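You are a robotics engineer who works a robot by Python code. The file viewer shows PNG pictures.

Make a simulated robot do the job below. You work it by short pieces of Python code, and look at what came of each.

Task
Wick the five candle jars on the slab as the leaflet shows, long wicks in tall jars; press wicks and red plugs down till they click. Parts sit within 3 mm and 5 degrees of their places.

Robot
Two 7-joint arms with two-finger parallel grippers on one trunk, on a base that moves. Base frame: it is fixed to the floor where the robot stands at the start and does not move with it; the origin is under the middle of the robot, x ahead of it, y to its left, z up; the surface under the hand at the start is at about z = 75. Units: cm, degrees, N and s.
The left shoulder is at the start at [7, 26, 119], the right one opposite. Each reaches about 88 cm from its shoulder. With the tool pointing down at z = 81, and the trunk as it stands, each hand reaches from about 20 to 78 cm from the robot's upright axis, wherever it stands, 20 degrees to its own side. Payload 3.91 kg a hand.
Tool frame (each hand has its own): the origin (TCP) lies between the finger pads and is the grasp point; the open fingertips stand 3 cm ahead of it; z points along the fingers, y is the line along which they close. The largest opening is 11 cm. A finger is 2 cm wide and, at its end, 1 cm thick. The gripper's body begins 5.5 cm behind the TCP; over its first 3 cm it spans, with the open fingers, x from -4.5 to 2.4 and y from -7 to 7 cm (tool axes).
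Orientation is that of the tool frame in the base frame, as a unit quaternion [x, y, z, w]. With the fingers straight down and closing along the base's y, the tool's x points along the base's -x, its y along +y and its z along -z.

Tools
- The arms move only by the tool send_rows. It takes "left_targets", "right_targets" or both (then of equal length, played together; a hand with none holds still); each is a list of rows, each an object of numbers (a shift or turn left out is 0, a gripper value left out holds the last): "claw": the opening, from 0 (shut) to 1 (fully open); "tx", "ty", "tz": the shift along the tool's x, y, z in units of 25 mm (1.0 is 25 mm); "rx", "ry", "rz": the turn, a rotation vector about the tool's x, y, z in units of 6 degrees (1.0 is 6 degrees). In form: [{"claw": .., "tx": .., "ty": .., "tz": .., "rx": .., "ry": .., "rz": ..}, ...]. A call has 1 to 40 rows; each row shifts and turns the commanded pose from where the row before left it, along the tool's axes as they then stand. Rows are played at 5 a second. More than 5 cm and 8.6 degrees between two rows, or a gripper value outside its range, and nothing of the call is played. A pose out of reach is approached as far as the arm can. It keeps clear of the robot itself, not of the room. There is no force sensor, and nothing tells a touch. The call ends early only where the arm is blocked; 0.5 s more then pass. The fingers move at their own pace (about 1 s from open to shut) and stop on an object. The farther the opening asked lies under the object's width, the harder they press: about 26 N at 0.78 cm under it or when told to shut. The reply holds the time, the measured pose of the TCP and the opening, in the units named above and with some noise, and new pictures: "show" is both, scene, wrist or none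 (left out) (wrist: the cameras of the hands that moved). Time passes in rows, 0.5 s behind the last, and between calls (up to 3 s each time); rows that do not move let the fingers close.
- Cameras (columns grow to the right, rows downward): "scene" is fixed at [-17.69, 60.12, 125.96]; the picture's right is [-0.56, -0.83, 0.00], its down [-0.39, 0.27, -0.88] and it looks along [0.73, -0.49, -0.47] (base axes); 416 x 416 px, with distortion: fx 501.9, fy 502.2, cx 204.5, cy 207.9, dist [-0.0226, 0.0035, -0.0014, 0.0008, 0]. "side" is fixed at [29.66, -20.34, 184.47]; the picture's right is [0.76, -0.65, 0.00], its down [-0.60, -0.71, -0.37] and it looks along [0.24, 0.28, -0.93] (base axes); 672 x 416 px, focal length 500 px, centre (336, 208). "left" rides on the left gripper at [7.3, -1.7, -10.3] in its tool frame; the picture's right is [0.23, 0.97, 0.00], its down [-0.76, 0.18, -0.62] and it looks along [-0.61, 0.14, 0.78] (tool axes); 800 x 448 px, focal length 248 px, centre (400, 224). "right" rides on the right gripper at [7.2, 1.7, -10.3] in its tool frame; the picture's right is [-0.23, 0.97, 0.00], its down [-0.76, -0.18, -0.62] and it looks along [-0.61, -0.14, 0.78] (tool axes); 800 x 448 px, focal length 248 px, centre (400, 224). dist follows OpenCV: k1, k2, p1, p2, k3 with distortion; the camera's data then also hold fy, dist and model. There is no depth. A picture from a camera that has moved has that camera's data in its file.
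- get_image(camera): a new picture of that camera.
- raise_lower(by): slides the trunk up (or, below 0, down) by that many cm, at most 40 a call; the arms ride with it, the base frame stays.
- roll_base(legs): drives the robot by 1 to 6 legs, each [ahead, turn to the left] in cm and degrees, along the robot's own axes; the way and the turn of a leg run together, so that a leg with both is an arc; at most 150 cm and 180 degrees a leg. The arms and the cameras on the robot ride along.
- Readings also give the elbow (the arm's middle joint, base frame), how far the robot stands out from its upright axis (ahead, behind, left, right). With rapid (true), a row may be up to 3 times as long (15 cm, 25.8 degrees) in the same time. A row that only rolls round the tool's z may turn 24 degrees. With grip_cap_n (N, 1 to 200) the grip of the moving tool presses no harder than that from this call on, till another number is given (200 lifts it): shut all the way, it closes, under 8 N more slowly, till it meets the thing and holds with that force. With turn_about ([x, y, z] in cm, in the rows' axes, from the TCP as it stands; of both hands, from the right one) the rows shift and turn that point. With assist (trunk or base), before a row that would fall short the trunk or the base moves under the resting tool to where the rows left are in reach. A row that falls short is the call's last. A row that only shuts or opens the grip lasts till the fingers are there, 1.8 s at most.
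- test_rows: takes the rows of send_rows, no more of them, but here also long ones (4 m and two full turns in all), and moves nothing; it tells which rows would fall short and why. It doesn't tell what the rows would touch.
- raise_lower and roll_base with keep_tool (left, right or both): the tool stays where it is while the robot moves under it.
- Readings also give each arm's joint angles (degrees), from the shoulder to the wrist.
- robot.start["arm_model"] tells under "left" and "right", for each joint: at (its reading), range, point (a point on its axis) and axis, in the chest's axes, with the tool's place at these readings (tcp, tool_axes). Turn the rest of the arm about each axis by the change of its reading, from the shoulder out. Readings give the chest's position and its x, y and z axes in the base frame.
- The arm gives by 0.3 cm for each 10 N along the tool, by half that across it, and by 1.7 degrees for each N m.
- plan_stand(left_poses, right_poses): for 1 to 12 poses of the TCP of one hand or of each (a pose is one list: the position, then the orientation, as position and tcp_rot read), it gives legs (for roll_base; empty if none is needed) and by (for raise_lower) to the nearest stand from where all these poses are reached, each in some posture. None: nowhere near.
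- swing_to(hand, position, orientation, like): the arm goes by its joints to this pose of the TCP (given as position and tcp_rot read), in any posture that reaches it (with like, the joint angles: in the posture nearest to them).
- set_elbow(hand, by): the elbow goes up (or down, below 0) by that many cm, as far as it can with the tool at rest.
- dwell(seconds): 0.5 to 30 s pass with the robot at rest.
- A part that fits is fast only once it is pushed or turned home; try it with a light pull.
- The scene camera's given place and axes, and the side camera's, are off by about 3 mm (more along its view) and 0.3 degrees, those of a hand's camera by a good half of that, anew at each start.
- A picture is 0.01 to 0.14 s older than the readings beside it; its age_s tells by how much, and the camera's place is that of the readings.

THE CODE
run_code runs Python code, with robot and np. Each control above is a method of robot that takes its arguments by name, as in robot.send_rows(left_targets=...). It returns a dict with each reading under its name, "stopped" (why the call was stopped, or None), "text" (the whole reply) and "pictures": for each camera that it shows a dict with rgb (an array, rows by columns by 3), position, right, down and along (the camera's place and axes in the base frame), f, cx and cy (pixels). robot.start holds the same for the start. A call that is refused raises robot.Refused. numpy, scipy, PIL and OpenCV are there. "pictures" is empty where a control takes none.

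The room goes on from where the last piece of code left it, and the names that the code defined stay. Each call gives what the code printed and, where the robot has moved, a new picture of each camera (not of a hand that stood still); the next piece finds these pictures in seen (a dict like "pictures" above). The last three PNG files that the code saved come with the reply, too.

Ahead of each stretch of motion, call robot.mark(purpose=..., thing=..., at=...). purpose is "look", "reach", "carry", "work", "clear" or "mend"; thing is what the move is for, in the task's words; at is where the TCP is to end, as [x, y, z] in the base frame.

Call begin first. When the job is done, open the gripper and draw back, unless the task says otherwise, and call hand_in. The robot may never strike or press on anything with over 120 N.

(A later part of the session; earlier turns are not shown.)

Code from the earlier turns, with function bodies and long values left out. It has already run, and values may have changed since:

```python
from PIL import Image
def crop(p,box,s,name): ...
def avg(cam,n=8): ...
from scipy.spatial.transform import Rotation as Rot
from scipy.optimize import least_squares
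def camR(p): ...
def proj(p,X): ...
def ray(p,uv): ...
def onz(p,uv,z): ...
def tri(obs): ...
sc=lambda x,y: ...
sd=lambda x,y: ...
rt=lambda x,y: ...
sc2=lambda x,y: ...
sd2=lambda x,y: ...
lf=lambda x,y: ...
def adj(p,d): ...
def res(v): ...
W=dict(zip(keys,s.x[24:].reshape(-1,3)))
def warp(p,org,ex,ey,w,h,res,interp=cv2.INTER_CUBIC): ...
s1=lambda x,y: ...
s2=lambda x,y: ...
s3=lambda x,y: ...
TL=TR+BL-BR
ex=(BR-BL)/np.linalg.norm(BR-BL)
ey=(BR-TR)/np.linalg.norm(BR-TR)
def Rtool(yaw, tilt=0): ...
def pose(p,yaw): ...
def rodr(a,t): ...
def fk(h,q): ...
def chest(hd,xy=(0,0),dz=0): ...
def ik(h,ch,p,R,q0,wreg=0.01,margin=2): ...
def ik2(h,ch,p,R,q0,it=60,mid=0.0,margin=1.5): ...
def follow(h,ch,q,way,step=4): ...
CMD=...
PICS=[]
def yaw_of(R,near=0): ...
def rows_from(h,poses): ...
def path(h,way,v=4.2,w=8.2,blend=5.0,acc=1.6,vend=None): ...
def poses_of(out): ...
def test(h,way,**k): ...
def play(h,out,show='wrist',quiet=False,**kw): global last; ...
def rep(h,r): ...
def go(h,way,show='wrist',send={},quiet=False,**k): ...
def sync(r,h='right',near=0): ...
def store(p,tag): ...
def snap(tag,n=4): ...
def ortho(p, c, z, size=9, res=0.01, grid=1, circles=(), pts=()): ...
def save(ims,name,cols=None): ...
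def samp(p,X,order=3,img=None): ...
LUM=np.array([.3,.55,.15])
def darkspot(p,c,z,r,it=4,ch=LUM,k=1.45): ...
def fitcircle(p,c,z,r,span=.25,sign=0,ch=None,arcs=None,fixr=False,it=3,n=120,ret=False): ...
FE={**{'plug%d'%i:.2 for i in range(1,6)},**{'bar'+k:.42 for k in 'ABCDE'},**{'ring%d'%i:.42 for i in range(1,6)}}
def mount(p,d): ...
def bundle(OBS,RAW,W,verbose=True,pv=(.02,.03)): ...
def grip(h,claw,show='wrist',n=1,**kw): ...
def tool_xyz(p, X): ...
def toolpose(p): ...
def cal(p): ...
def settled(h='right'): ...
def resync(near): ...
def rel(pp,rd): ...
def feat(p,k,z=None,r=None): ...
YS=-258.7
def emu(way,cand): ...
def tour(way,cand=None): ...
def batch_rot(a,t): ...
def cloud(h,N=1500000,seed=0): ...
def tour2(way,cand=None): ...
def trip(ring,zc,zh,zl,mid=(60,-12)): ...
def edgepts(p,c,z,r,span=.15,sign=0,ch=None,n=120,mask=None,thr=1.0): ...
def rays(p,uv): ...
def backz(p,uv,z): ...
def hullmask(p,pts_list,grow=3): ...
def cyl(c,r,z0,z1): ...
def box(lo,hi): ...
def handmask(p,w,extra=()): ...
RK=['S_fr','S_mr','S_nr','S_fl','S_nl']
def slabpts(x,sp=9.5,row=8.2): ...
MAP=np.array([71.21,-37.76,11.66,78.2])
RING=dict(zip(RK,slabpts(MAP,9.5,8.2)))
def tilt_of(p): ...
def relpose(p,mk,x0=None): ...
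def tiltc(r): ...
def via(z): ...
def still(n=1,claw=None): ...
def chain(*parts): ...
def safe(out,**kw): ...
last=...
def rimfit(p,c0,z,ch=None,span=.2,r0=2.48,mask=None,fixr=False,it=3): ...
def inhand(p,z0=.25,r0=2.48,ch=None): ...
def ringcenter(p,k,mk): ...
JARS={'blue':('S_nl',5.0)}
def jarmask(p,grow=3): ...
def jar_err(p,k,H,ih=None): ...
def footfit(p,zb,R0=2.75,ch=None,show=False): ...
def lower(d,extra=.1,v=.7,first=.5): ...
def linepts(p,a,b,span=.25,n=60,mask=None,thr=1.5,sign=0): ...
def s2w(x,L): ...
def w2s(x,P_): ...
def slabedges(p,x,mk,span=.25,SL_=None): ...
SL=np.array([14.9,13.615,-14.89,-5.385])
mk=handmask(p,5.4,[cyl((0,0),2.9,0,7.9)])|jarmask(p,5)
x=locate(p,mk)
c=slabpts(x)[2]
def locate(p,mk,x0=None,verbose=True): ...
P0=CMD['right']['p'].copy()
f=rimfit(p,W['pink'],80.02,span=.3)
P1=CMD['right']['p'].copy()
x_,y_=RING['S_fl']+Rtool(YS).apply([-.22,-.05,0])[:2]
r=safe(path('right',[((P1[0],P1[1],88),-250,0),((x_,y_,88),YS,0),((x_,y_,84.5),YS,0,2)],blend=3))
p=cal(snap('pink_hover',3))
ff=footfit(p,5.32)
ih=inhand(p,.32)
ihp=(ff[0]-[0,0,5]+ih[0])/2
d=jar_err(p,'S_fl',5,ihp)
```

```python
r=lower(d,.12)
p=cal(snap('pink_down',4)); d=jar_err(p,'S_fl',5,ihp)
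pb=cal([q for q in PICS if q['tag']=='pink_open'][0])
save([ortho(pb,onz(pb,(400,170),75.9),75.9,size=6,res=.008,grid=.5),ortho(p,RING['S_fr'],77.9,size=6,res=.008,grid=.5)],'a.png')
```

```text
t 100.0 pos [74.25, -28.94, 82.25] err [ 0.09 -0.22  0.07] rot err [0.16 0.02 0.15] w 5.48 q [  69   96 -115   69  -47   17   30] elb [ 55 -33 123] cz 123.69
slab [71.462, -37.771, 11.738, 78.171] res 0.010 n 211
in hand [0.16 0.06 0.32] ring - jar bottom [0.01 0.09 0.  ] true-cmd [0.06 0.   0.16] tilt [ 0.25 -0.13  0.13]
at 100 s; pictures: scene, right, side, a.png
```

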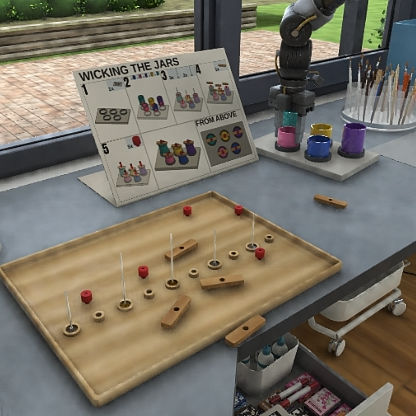

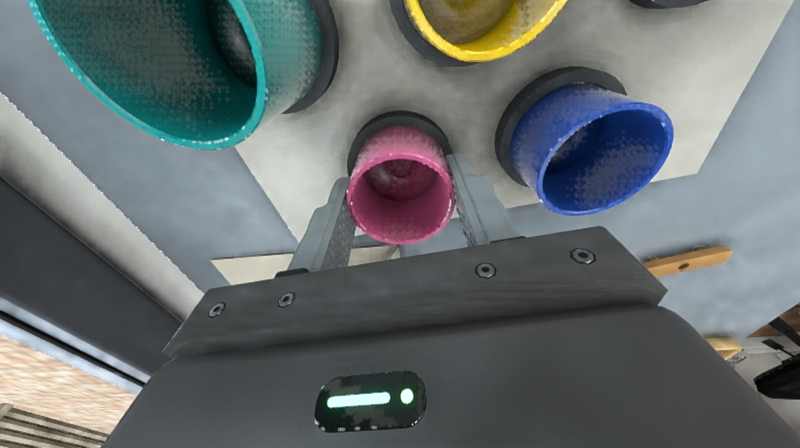

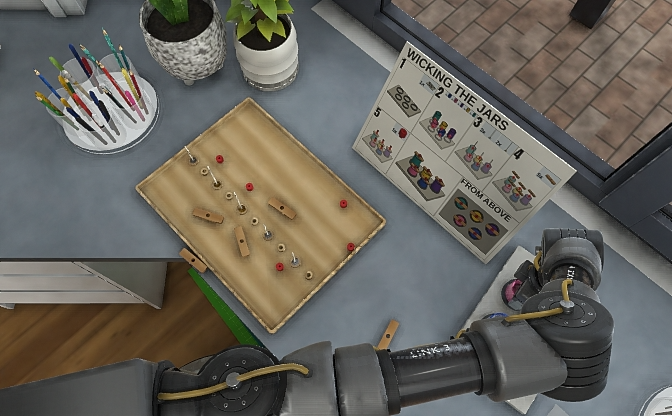

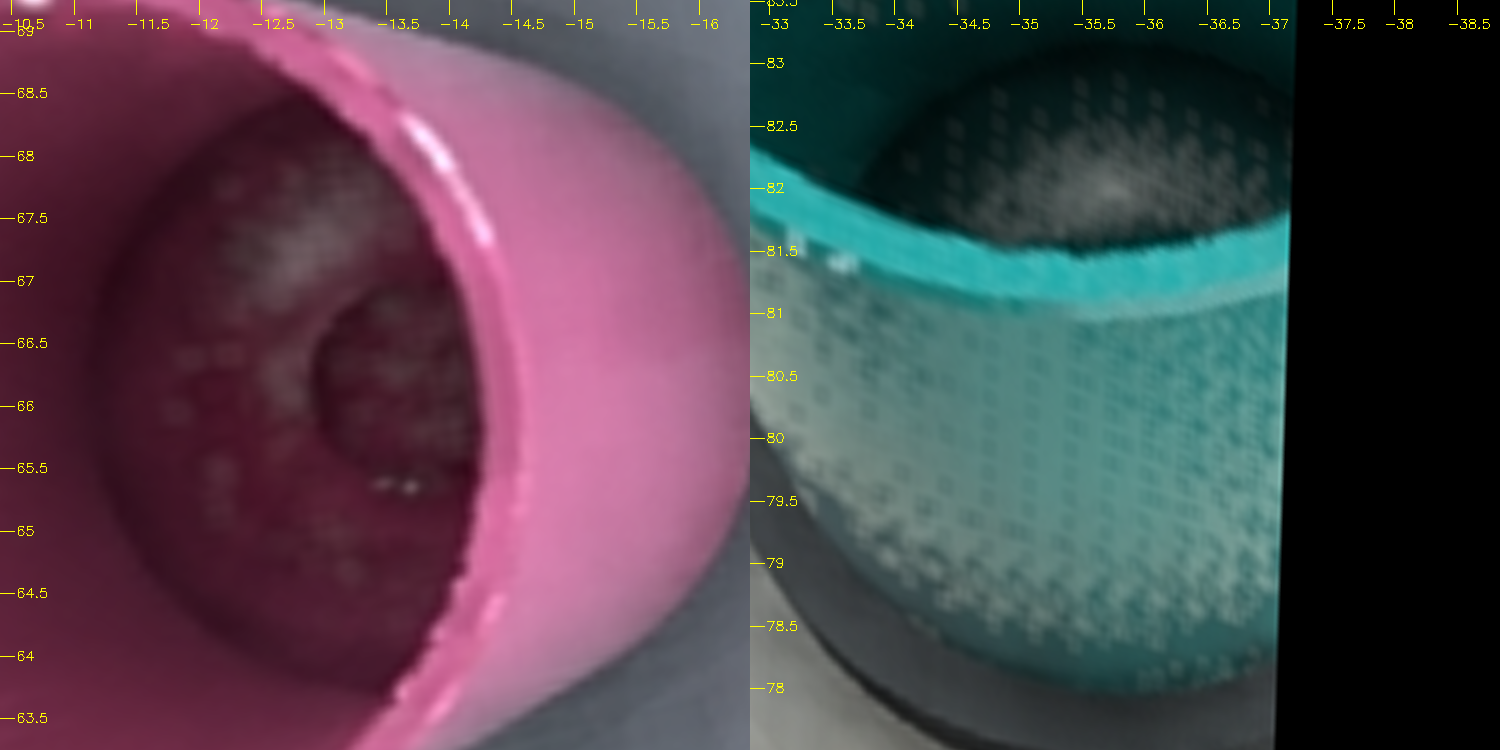

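```python
JARS['pink']=('S_fl',5.0)
CMD['right']['p']=CMD['right']['p']+[.07,-.03,.03]
WK={'w1':(39.62,44.36,82.87),'w2':(40.31,35.43,85.37),'w3':(41.0,26.48,85.37),'w4':(41.72,17.5,82.87),'w5':(42.46,8.58,82.87)}
P0=CMD['right']['p'].copy(); x_,y_,z_=WK['w1']; YW=-180
robot.mark(purpose='clear',thing='pink jar',at=[P0[0],P0[1],89])
r=safe(still(1,.66),show='none',quiet=True)
robot.mark(purpose='reach',thing='short wick',at=[x_,y_,z_+.5])
r=safe(path('right',[((P0[0],P0[1],89.5),YS,None),((60,-8,90.5),-228,.4),((x_,y_,91),YW,.22),((x_,y_,z_+.5),YW,.22,1.8)],blend=3))
p=cal(snap('w1_open',4)); print(toolpose(p)[0],tilt_of(p),tiltc(r))
save([ortho(p,WK['w1'],75.9,size=4,res=.005,grid=.5),np.array(Image.fromarray(p['rgb']).crop((340,90,460,210)).resize((800,800),Image.LANCZOS))],'a.png')
```

```text
t 106.6 pos [39.64, 44.18, 83.19] err [ 0.02 -0.18 -0.18] rot err [-0.23 -0.34  0.11] w 2.46 q [  84   -2 -125   35  -63   24   17] elb [ 36  22 118] cz 123.84
[39.63 44.19 83.33] [-0.13 -0.4   0.08] (-0.0002, 0.0)
at 107 s; pictures: scene, right, side, a.png
```

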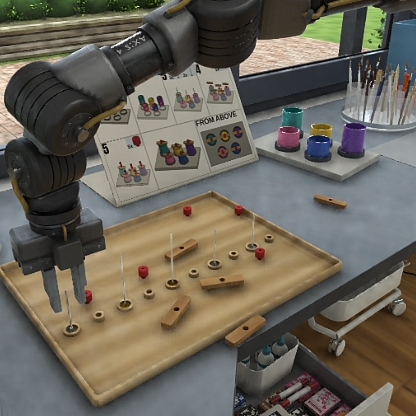

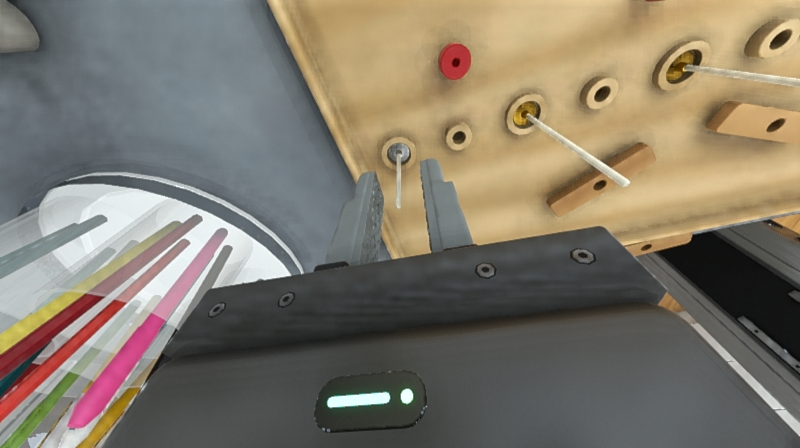

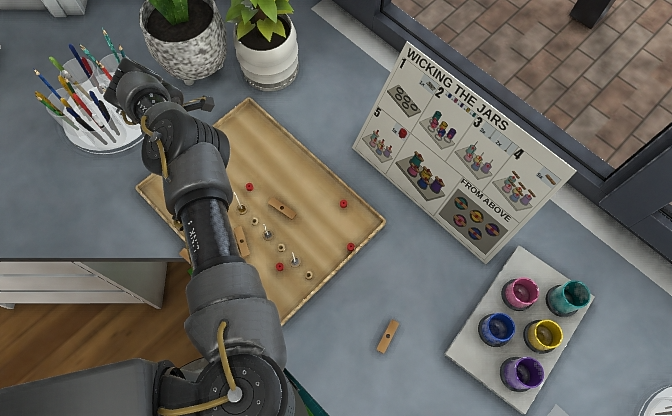

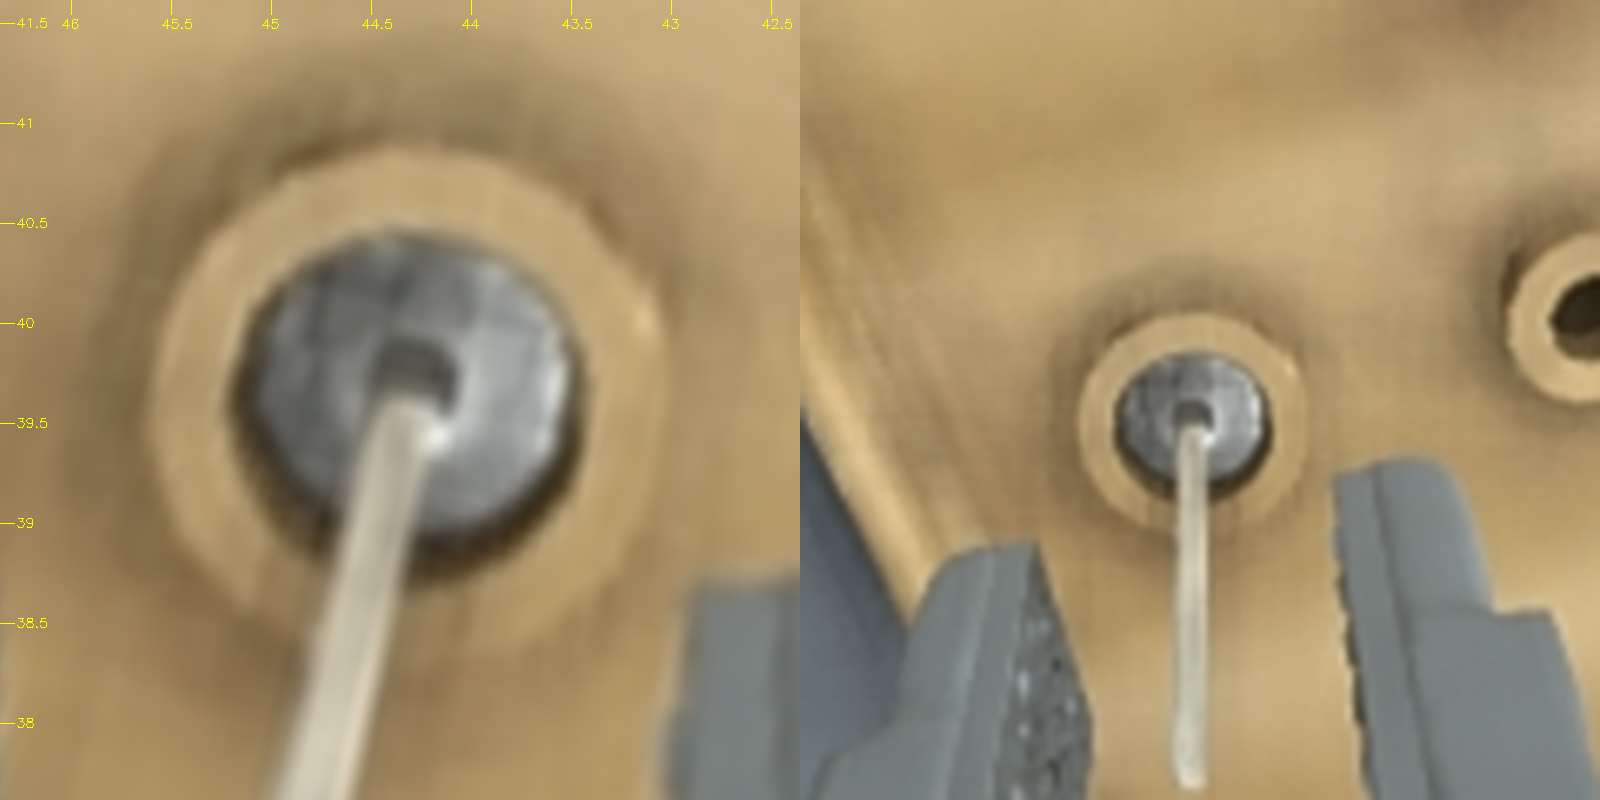

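```python
GONE=set()
def traypose(p,mk=None,skip=(),verbose=True,maxd=32):
    """shift picture pose onto the map of holes on the tray"""
    obs=[]
    for k,rr in FE.items():
        if k in GONE or k in skip: continue
        uv=proj(p,W[k])[0]
        if not(14<uv[0]<786 and 12<uv[1]<436) or np.linalg.norm(W[k]-p['position'])>maxd or (W[k]-p['position'])@p['along']<3: continue
        if mk is not None and mk[int(uv[1]),int(uv[0])]: continue
        c,r_,con=darkspot(p,W[k],W[k][2],rr,ch=np.array([1.,0,0]) if 'plug' in k else LUM,k=2.2 if 'plug' in k else 1.6)
        if c is not None and con>35 and abs(r_-rr)<.08: obs.append((k,proj(p,np.r_[c,W[k][2]])[0]))
    def f(d): q=adj(p,d); return np.concatenate([(proj(q,W[k])[0]-uv)/.25 for k,uv in obs]+[d[:3]/.1,d[3:]/.08])
    s=least_squares(f,np.zeros(6),loss='soft_l1')
    if verbose: print('traypose',np.round(s.x,3).tolist(),[(k,(e*.25).round(1).tolist()) for (k,_),e in zip(obs,s.fun[:-6].reshape(-1,2))])
    q=adj(p,s.x); q['raw']=adj(dict(p,**p['raw']),s.x); return q
def getp(tag,i=-1): return cal([q for q in PICS if q['tag']==tag][i])
pa=traypose(getp('yellow_open'),handmask(getp('yellow_open'),7.6,[cyl((0,0),2.9,0,5.4)])); pb=traypose(p,handmask(p,2.5))
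def circ(p,c,z,r0,sign,ch=None,span=.12,arc=None,fixr=False,mask=None,thr=.8):
    c=np.array(c[:2],float); r_=r0
    for i in range(3):
        uv,a,g=edgepts(p,c,z,r_,span=span,sign=sign,ch=ch,thr=thr,mask=mask)
        if arc is not None: k=arc(a,c); uv=uv[k]
        E=backz(p,uv,z); s=least_squares(lambda x:np.hypot(*(E-x[:2]).T)-(r0 if fixr else x[2]),np.r_[c,r_],loss='cauchy',f_scale=.012); c=s.x[:2]; r_=r0 if fixr else s.x[2]
    return c,r_,round(float(np.median(abs(s.fun))),3),len(E)
ob=[]
for q in (pa,pb):
    f=circ(q,(39.6,44.35),75.9,.88,1,ch=[1,0,-.4],span=.17); print('holder',f); ob.append((q,proj(q,np.r_[f[0],75.9])[0]))
print('holder top',tri(ob))
save([ortho(q,WK['w1'],75.6,size=3,res=.004,grid=.5) for q in (pa,pb)],'a.png')
print('tip',tri([(pa,np.array([225+88/5.5,345/5.5])),(pb,np.array([340+390/6.667,90+778/6.667]))]))
print('neck top',tri([(pa,np.array([225+462/5.5,255/5.5])),(pb,np.array([340+393/6.667,90+436/6.667]))]))
```

```text
traypose [-0.129, 0.06, -0.032, 0.034, -0.016, -0.0] [('barA', [0.1, 0.1]), ('barD', [-0.0, -0.2]), ('ring1', [-0.0, -0.0])]
traypose [-0.087, 0.093, -0.004, 0.011, 0.026, -0.05] [('plug1', [-0.2, -0.1]), ('barA', [0.0, -0.1]), ('barB', [0.0, -0.0]), ('ring1', [0.1, 0.1]), ('ring2', [0.1, 0.0]), ('ring3', [-0.0, 0.1])]
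holder (array([39.51, 44.42]), np.float64(0.890296987774012), 0.003, 117)
holder (array([39.49, 44.42]), np.float64(0.8951633117891578), 0.009, 113)
holder top (array([39.51, 44.41, 75.94]), array([-0.02,  0.02,  0.03, -0.03]))
tip (array([39.53, 44.4 , 82.86]), array([-0.01,  0.01,  0.01, -0.01]))
neck top (array([39.54, 44.43, 76.23]), array([ 0.2 , -0.15, -0.29,  0.25]))
at 107 s; pictures: a.png
```

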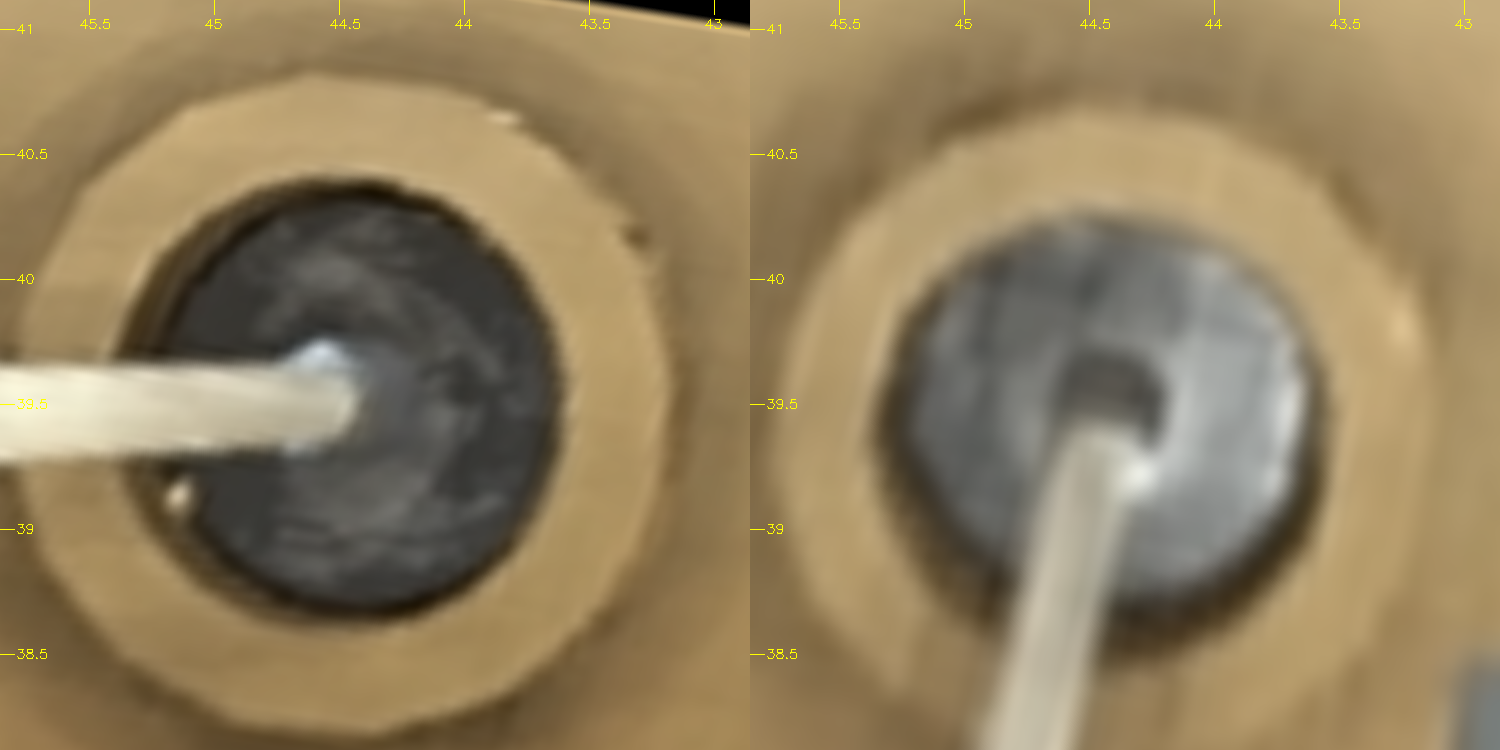

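```python
Y0=.055
wk=np.array([39.52,44.41,81.6]); e=tool_xyz(pb,wk); print('wick in tool',e,'tip',tool_xyz(pb,[39.52,44.41,82.86]),'true-cmd',toolpose(pb)[0]-CMD['right']['p'])
P1=CMD['right']['p']+Rtool(YW).apply([e[0]-.06,e[1]-Y0,0])
r=safe(chain(([(P1,YW,None)],dict(v=.5)),('grip',0.)))
p=cal(snap('w1_grip',4)); pb=traypose(p,handmask(p,.3)); print(tilt_of(pb),'true-cmd',toolpose(pb)[0]-CMD['right']['p'],'wick if unmoved',tool_xyz(pb,[39.52,44.41,75.6]))
save([ortho(pb,WK['w1'],75.6,size=3.2,res=.004,grid=.5,circles=[(39.52,44.41,.8)]),np.array(Image.fromarray(p['rgb']).crop((340,120,460,240)).resize((800,800),Image.LANCZOS))],'a.png')
```

```text
wick in tool [-0.03 -0.13  1.73] tip [-0.02 -0.12  0.47] true-cmd [-0.08 -0.07 -0.04]
t 107.4 pos [39.5, 44.36, 83.26] err [-0.03 -0.18 -0.11] rot err [0.23 0.   0.11] w 0.16 q [  84   -3 -125   34  -63   24   17] elb [ 36  22 118] cz 123.84
traypose [-0.076, 0.025, 0.076, 0.01, 0.01, -0.022] [('plug1', [-0.1, -0.1]), ('barA', [-0.0, -0.1]), ('barB', [-0.0, -0.0]), ('ring1', [0.1, 0.1]), ('ring2', [0.2, 0.1])]
[0.14 0.07 0.04] true-cmd [-0.02 -0.1  -0.05] wick if unmoved [0.02 0.05 7.72]
at 107 s; pictures: scene, right, side, a.png
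```

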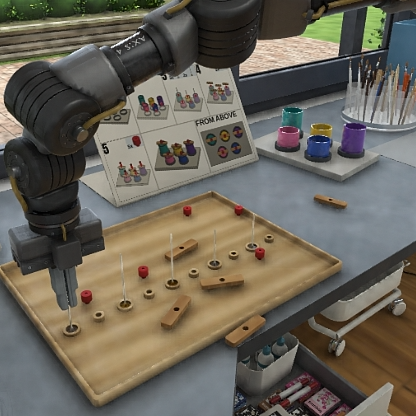

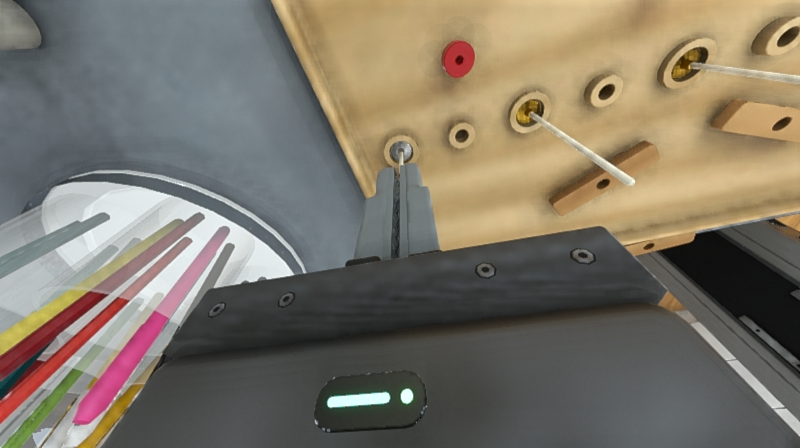

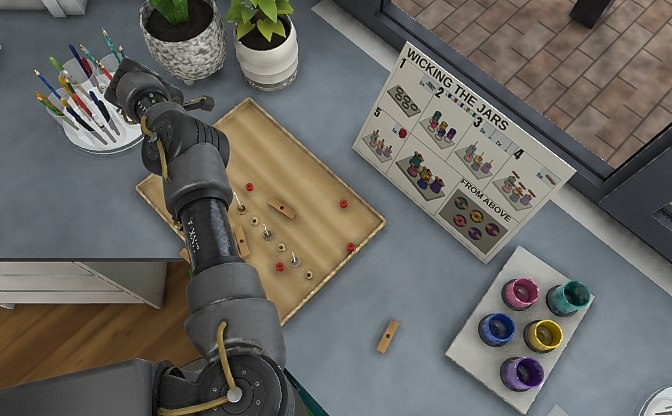

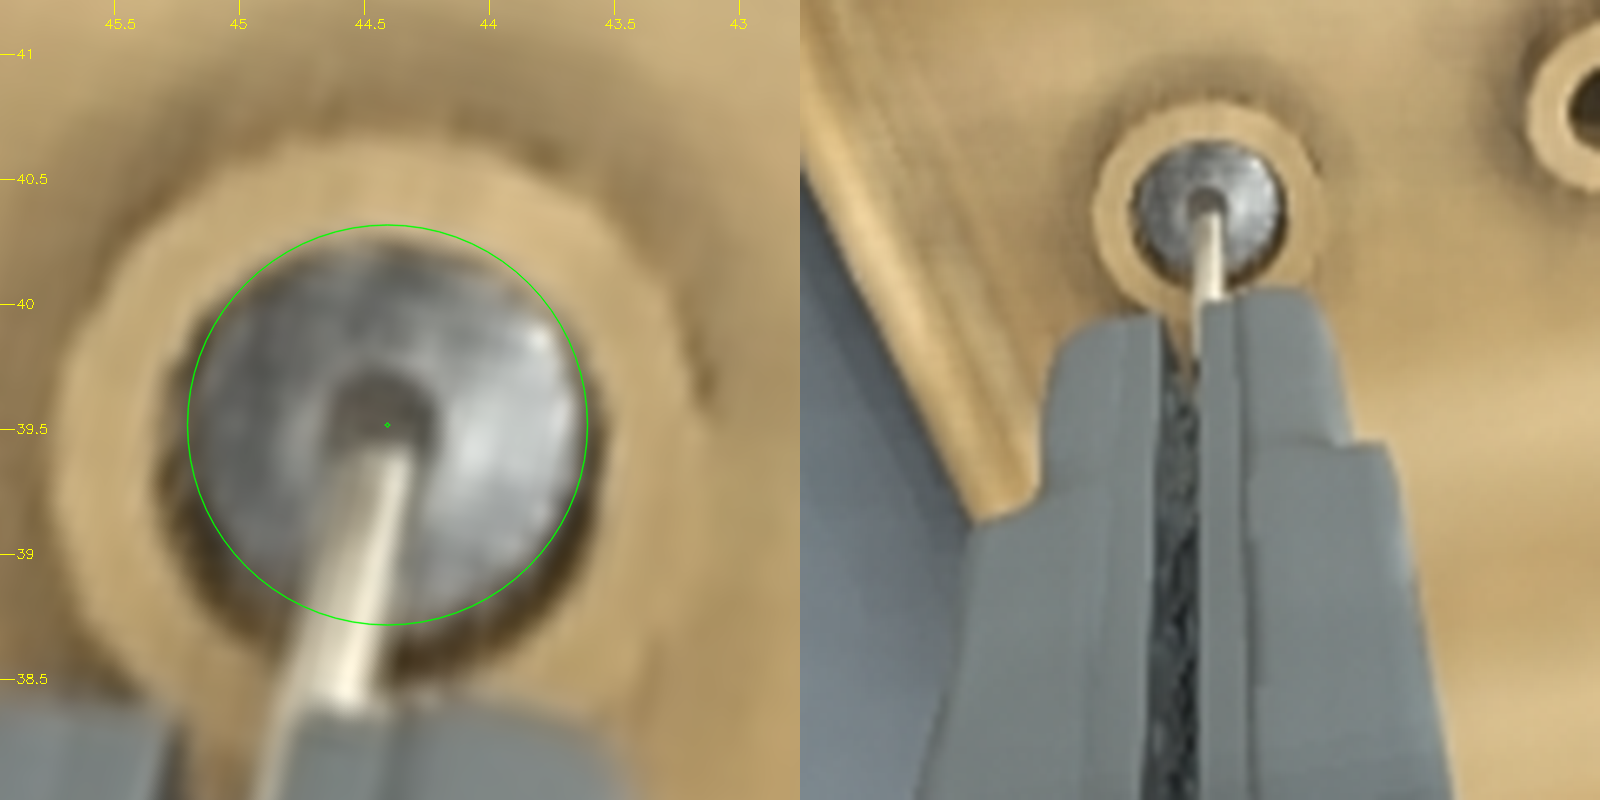

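```python
P1=CMD['right']['p'].copy(); x_,y_=RING['S_mr']; GONE.add('w1')
robot.mark(purpose='carry',thing='short wick',at=[x_,y_,85.2])
r=safe(path('right',[((P1[0],P1[1],90),YW,0,2.5),((54,24,92),-200,0),((62,-10,92.3),-228,0),((x_,y_,92.5),YS,0),((x_,y_,86.7),YS,0,1.8)],blend=2.5))
p=cal(snap('w1_hover',6))
def slabmask(p,w=.3,extra=()): return handmask(p,w,extra)|jarmask(p,5)
def onmap(p,mk):
    """picture pose moved onto the slab's map"""
    x=locate(p,mk); Rz=Rot.from_euler('z',MAP[2]-x[2],degrees=True).as_matrix()
    def mv(q):
        q=dict(q); q['position']=Rz@(q['position']-[x[0],x[1],x[3]])+[MAP[0],MAP[1],MAP[3]]
        for k in('right','down','along'): q[k]=Rz@q[k]
        return q
    q=mv(p); q['raw']=mv(p['raw']); return q
pm=onmap(p,slabmask(p)); t_,R_=toolpose(pm); print('true-cmd',t_-CMD['right']['p'],tilt_of(pm))
for j,(k,H) in JARS.items(): 
    try: f=rimfit(pm,RING[k],77.02+H,mask=handmask(pm,.3),span=.25); print(j,f[0]-RING[k],f[1:])
    except Exception as ex: print(j,'-')
tb=t_+R_@[.02,.05,7.72]
save([ortho(pm,tb,tb[2],size=4,res=.005,grid=.5,circles=[(tb[0],tb[1],.8)]),np.array(Image.fromarray(p['rgb']).crop((340,100,460,220)).resize((800,800),Image.LANCZOS))],'a.png')
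```

```text
t 113.4 pos [71.17, -37.91, 86.48] err [-0.04 -0.15 -0.22] rot err [ 0.1  -0.23  0.15] w 0.16 q [  72  109 -112   72  -53   17   18] elb [ 50 -39 125] cz 123.6
slab [71.274, -37.708, 11.635, 78.182] res 0.010 n 209
true-cmd [-0.02  0.01 -0.12] [ 0.19 -0.15  0.22]
blue [ 0.03 -0.08] (np.float64(2.4056474431841344), 0.013, 34)
teal [-0.05  0.01] (np.float64(2.4723209225855407), 0.012, 120)
yellow [0.01 0.02] (np.float64(2.54224052374413), 0.014, 68)
purple [-0.01 -0.06] (np.float64(2.4958828979672787), 0.018, 119)
numpy/_core/fromnumeric.py:3860: RuntimeWarning: Mean of empty slice.
  return _methods._mean(a, axis=axis, dtype=dtype,
numpy/_core/_methods.py:144: RuntimeWarning: invalid value encountered in scalar divide
  ret = ret.dtype.type(ret / rcount)
pink [0. 0.] (np.float64(2.48), nan, 0)
at 113 s; pictures: scene, right, side, a.png
```

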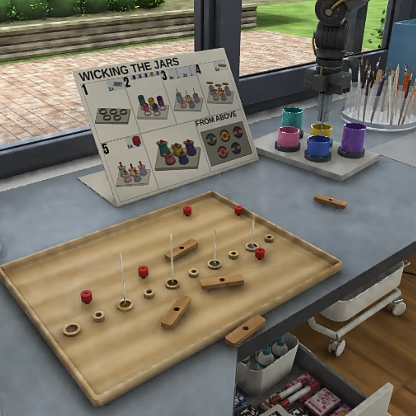

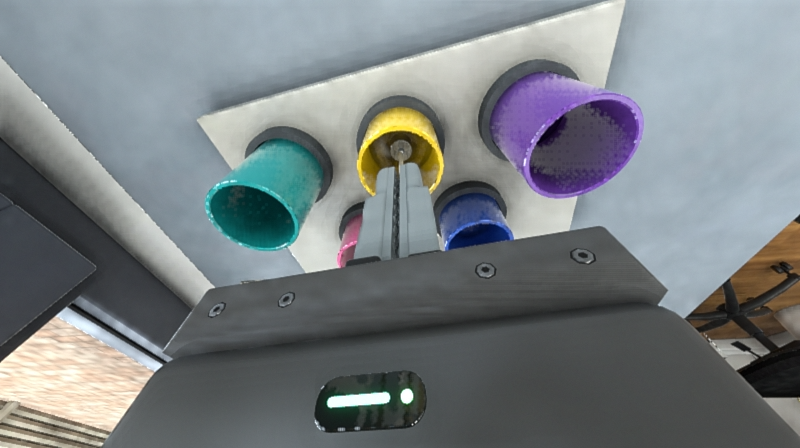

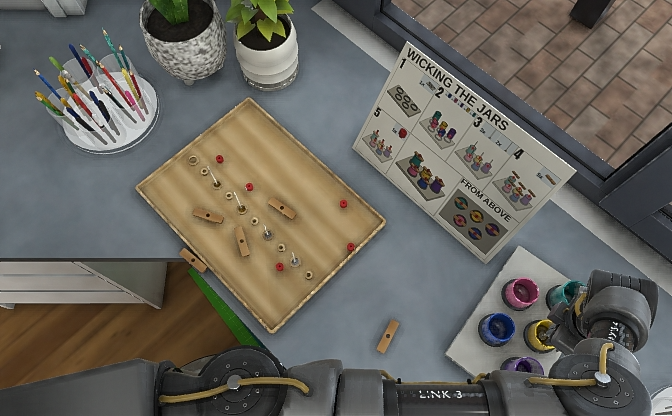

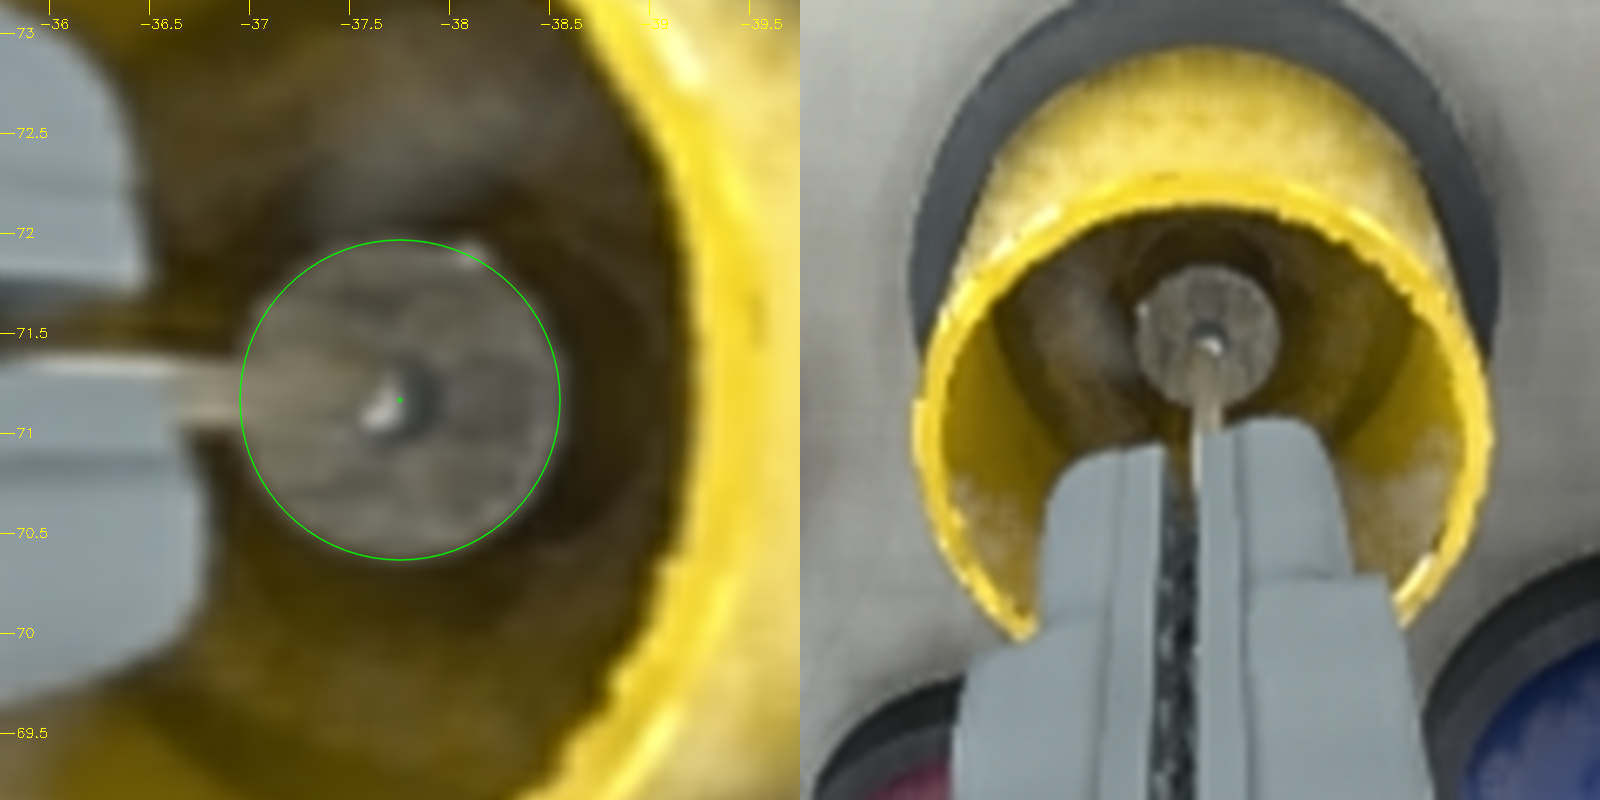

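```python
import warnings; warnings.filterwarnings('ignore')
CHN={'yellow':[.5,.5,0],'blue':[.1,.3,.6],'teal':[0,.5,.5],'purple':[.4,.2,.4],'pink':[.4,.3,.3]}
def occl(p,skip,grow=3):
    d0=np.linalg.norm(np.r_[RING[JARS[skip][0]],77+JARS[skip][1]]-p['position'])
    L=[cyl(RING[k],2.9,77,77.1+h) for j,(k,h) in JARS.items() if j!=skip and h>JARS[skip][1] and np.linalg.norm(RING[k]-p['position'][:2])<np.linalg.norm(RING[JARS[skip][0]]-p['position'][:2])]
    return hullmask(p,L,grow) if L else False
for tg_,held,H in [('teal_hover','teal',7.5),('teal_down','teal',7.5),('yellow_down','yellow',5),('purple_hover','purple',7.5),('purple_down','purple',7.5),('pink_hover','pink',5),('pink_down','pink',5),('w1_hover',None,0)]:
    q=getp(tg_); ex_=[cyl((0,0),2.9,0,H+.4)] if held else []; w_=5.5 if held else .3
    q=onmap(q,slabmask(q,w_,ex_)); order=list(JARS)
    for j,(k,Hj) in JARS.items():
        if held and order.index(j)>=order.index(held): continue
        mk=handmask(q,w_,ex_)|occl(q,j)
        if len(edgepts(q,RING[k],77.02+Hj,2.48,mask=mk,thr=0)[0])<45: continue
        f=rimfit(q,RING[k],77.02+Hj,mask=mk,span=.22,ch=CHN[j]); f2=rimfit(q,RING[k],77.02+Hj,mask=mk,span=.22,ch=CHN[j],fixr=True); print('    ',tg_,j,f[0]-RING[k],np.round(f[1:],3),f2[0]-RING[k])
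```

```text
slab [71.295, -37.752, 11.722, 78.112] res 0.013 n 243
     teal_hover blue [ 0.08 -0.  ] [ 2.47  0.01 74.  ] [0.08 0.01]
slab [71.305, -37.774, 11.632, 78.092] res 0.012 n 244
     teal_down blue [ 0.08 -0.06] [ 2.43  0.01 57.  ] [ 0.09 -0.  ]
slab [71.268, -37.755, 11.614, 78.134] res 0.010 n 215
     yellow_down teal [0.01 0.09] [ 2.55  0.01 72.  ] [-0.03  0.03]
slab [71.341, -37.717, 11.676, 78.189] res 0.020 n 179
     purple_hover teal [-0.1   0.01] [  2.47   0.02 117.  ] [-0.1   0.02]
     purple_hover yellow [-0.02 -0.05] [ 2.47  0.01 97.  ] [-0.02 -0.05]
slab [71.239, -37.788, 11.645, 78.186] res 0.021 n 192
     purple_down teal [-0.01  0.07] [  2.51   0.03 120.  ] [-0.05  0.05]
     purple_down yellow [-0.   -0.04] [ 2.47  0.01 94.  ] [-0.   -0.03]
slab [71.312, -37.839, 11.707, 78.024] res 0.012 n 226
     pink_hover blue [0.07 0.02] [  2.48   0.02 120.  ] [0.07 0.02]
     pink_hover teal [-0.05  0.07] [ 2.48  0.   71.  ] [-0.05  0.07]
slab [71.456, -37.765, 11.741, 78.12] res 0.013 n 202
     pink_down blue [0.05 0.02] [  2.48   0.01 119.  ] [0.05 0.02]
     pink_down teal [-0.03  0.05] [ 2.5  0.  67. ] [-0.03  0.07]
slab [71.274, -37.708, 11.635, 78.182] res 0.010 n 209
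     w1_hover teal [-0.05  0.01] [  2.47   0.01 120.  ] [-0.04  0.02]
     w1_hover yellow [0.01 0.02] [ 2.54  0.01 69.  ] [ 0.04 -0.04]
     w1_hover purple [-0.01 -0.06] [  2.5    0.02 119.  ] [ 0.   -0.05]
at 113 s; pictures: none, as the robot has not moved
```

```python
JOFF={'blue':(.07,.01),'teal':(-.04,.04),'yellow':(0,-.03),'purple':(0,-.05),'pink':(0,-.08)}
def jc(j): return RING[JARS[j][0]]+JOFF[j]
def state(tag,n=3,w=.3,extra=(),pr=True):
    p=cal(snap(tag,n)); mk=slabmask(p,w,extra); x=locate(p,mk,verbose=False); Rz=Rot.from_euler('z',MAP[2]-x[2],degrees=True).as_matrix()
    def mv(q):
        q=dict(q); q['position']=Rz@(q['position']-[x[0],x[1],x[3]])+[MAP[0],MAP[1],MAP[3]]
        for k in('right','down','along'): q[k]=Rz@q[k]
        return q
    q=mv(p); q['raw']=mv(p['raw']); t_=toolpose(q)[0]
    if pr: print('  cmd z %.2f true'%CMD['right']['p'][2],t_,'true-cmd',t_-CMD['right']['p'],'read-cmd',np.array(last['right_position'])-CMD['right']['p'],'tilt',tilt_of(q),'w',last['right_gripper_width'],tiltc(last))
    return q
def zoom(p,box=(350,110,450,210),n=400): return np.array(Image.fromarray(p['rgb']).crop(box).resize((n,int(n*(box[3]-box[1])/(box[2]-box[0]))),Image.LANCZOS))
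def step(dz,dx=0,dy=0,v=.4,**k):
    return play('right',path('right',[(CMD['right']['p']+[dx,dy,dz],None,None)],v=v,acc=.4),show='none',quiet=True,**k)
d=np.r_[jc('yellow'),0]-tb; print(tb,d)
robot.mark(purpose='work',thing='short wick',at=[71.2,-37.8,85.1])
Z=[zoom(pm)]; b0=t_[2]-CMD['right']['p'][2]
step(-.8,d[0],d[1]); q=state('w1_a'); Z.append(zoom(q))
for i in range(3):
    step(-.25); q=state('w1_b%d'%i); Z.append(zoom(q))
    if toolpose(q)[0][2]-CMD['right']['p'][2]-b0>.45: break
save(Z,'a.png',3)
```

```text
[ 71.17 -37.75  78.86] [  0.04  -0.04 -78.86]
  cmd z 85.90 true [ 71.2  -37.73  85.89] true-cmd [-0.05  0.07 -0.01] read-cmd [-0.03 -0.14 -0.07] tilt [ 0.17 -0.25  0.24] w 0.16 (0.0, 0.0002)
  cmd z 85.65 true [ 71.1  -37.75  85.66] true-cmd [-0.15  0.05  0.01] read-cmd [ 0.06 -0.08  0.01] tilt [ 0.14 -0.2   0.25] w 0.16 (0.0, 0.0002)
  cmd z 85.40 true [ 71.11 -37.76  85.47] true-cmd [-0.14  0.04  0.07] read-cmd [ 0.01 -0.11  0.11] tilt [ 0.1  -0.25  0.23] w 0.16 (-0.0001, 0.0002)
  cmd z 85.15 true [ 71.18 -37.72  85.28] true-cmd [-0.07  0.08  0.13] read-cmd [-0.03  0.03  0.08] tilt [ 0.14 -0.14  0.23] w 0.16 (-0.0001, 0.0001)
at 116 s; pictures: scene, right, side, a.png
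```

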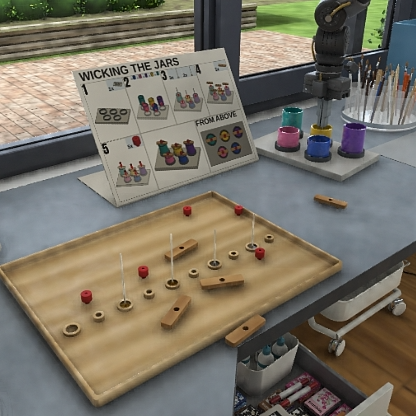

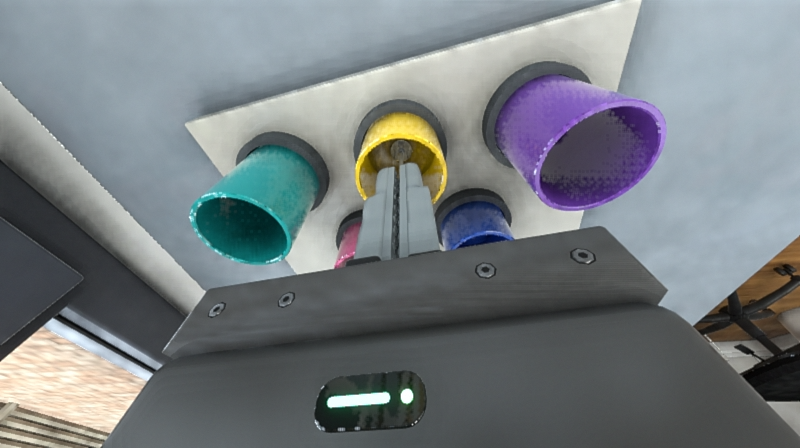

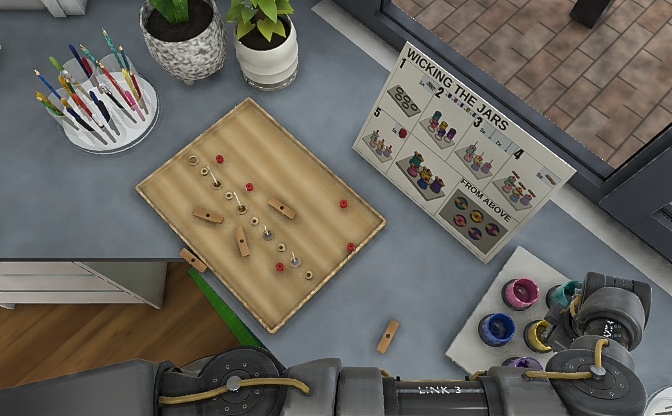

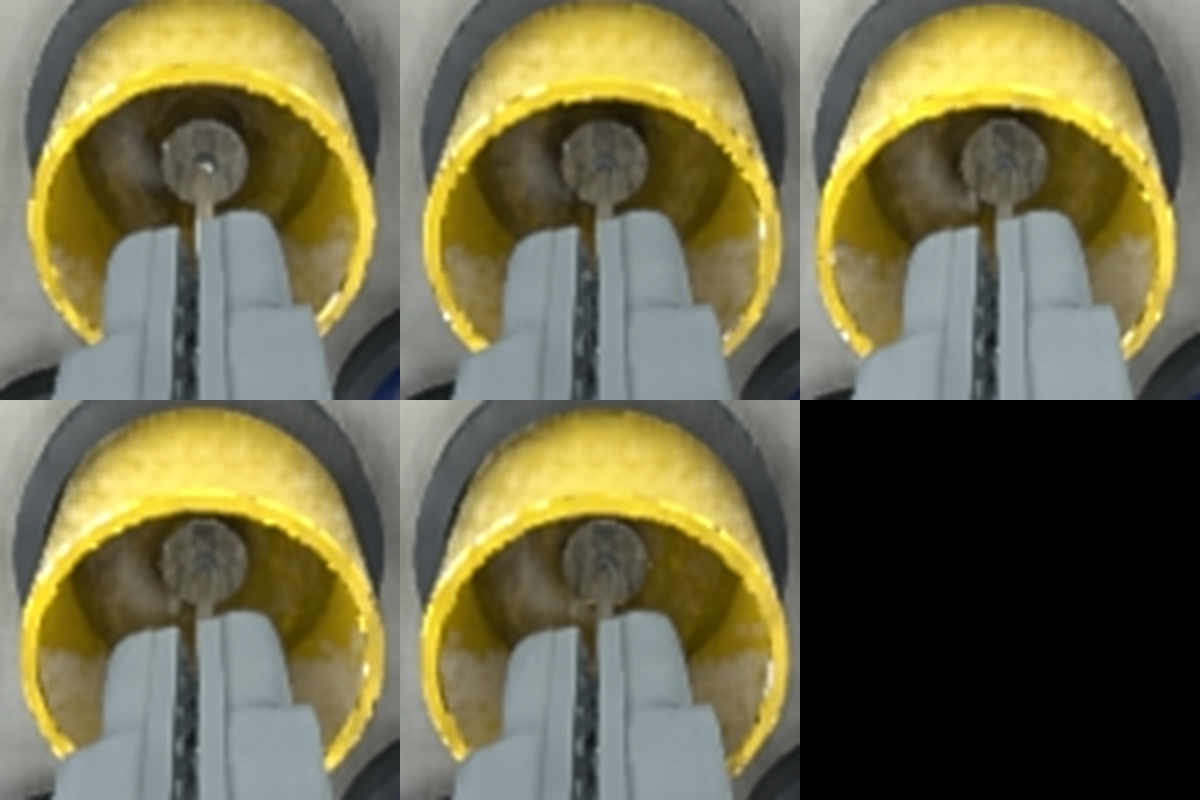

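```python
Z=[zoom(q)]
for i in range(3):
    step(-.22); q=state('w1_c%d'%i); Z.append(zoom(q))
    if toolpose(q)[0][2]-CMD['right']['p'][2]>.6: break
save(Z,'a.png',4)
```

```text
cmd z 84.93 true [ 71.15 -37.73  85.26] true-cmd [-0.1   0.07  0.33] read-cmd [-0.05  0.02  0.29] tilt [ 0.12 -0.29  0.22] w 0.16 (0.0, -0.0008)
  cmd z 84.71 true [ 71.11 -37.72  85.25] true-cmd [-0.14  0.07  0.54] read-cmd [-0.07  0.03  0.51] tilt [ 0.11 -0.51  0.14] w 0.16 (0.0001, -0.0016)
  cmd z 84.49 true [ 71.11 -37.72  85.25] true-cmd [-0.14  0.08  0.76] read-cmd [-0.08  0.03  0.72] tilt [ 0.09 -0.55  0.14] w 0.16 (0.0002, -0.0023)
at 118 s; pictures: scene, side, a.png
```

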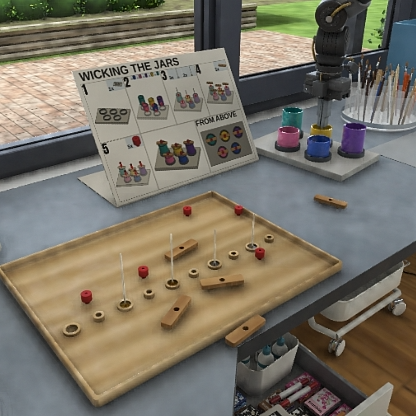

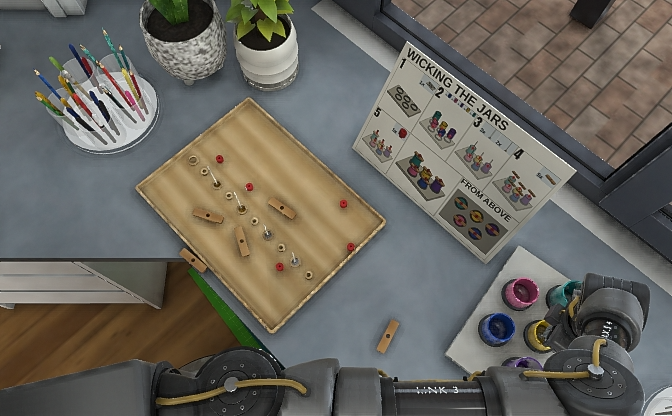

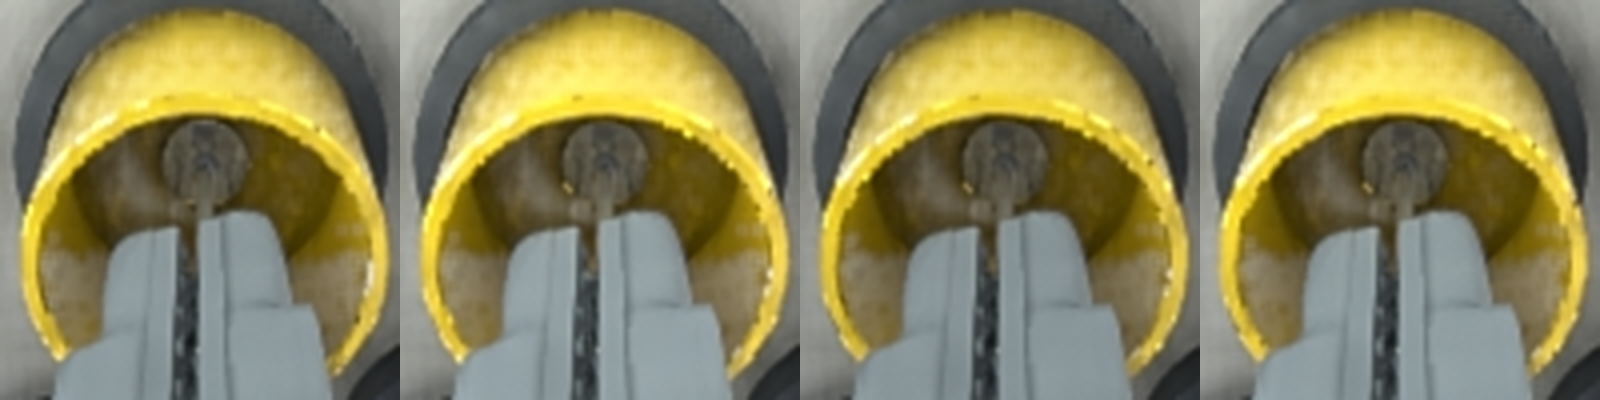

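```python
def rim_in_tool(q,j,w=.3,extra=()):
    f=rimfit(q,jc(j),77.02+JARS[j][1],mask=handmask(q,w,extra),span=.3,ch=CHN[j]); return proj(q,np.r_[f[0],77.02+JARS[j][1]])[0],f[1]
q0=q; step(85.65-CMD['right']['p'][2],v=.6); q=state('w1_pull')
print(rim_in_tool(q0,'yellow'),rim_in_tool(q,'yellow'),'if the jar stayed',proj(q,np.r_[jc('yellow'),82.02])[0]-proj(q0,np.r_[jc('yellow'),82.02])[0])
save([zoom(q0,(340,90,460,210),700),zoom(q,(340,90,460,210),700)],'a.png')
```

```text
cmd z 85.65 true [ 71.22 -37.84  85.69] true-cmd [-0.04 -0.04  0.04] read-cmd [-0.02 -0.09  0.  ] tilt [ 0.19 -0.23  0.22] w 0.16 (-0.0002, 0.0003)
(array([400.67, 180.26]), np.float64(2.54192926588977)) (array([401.36, 180.42]), np.float64(2.6343391327341346)) if the jar stayed [ 1.44 -1.78]
at 119 s; pictures: scene, right, left, side, a.png
```

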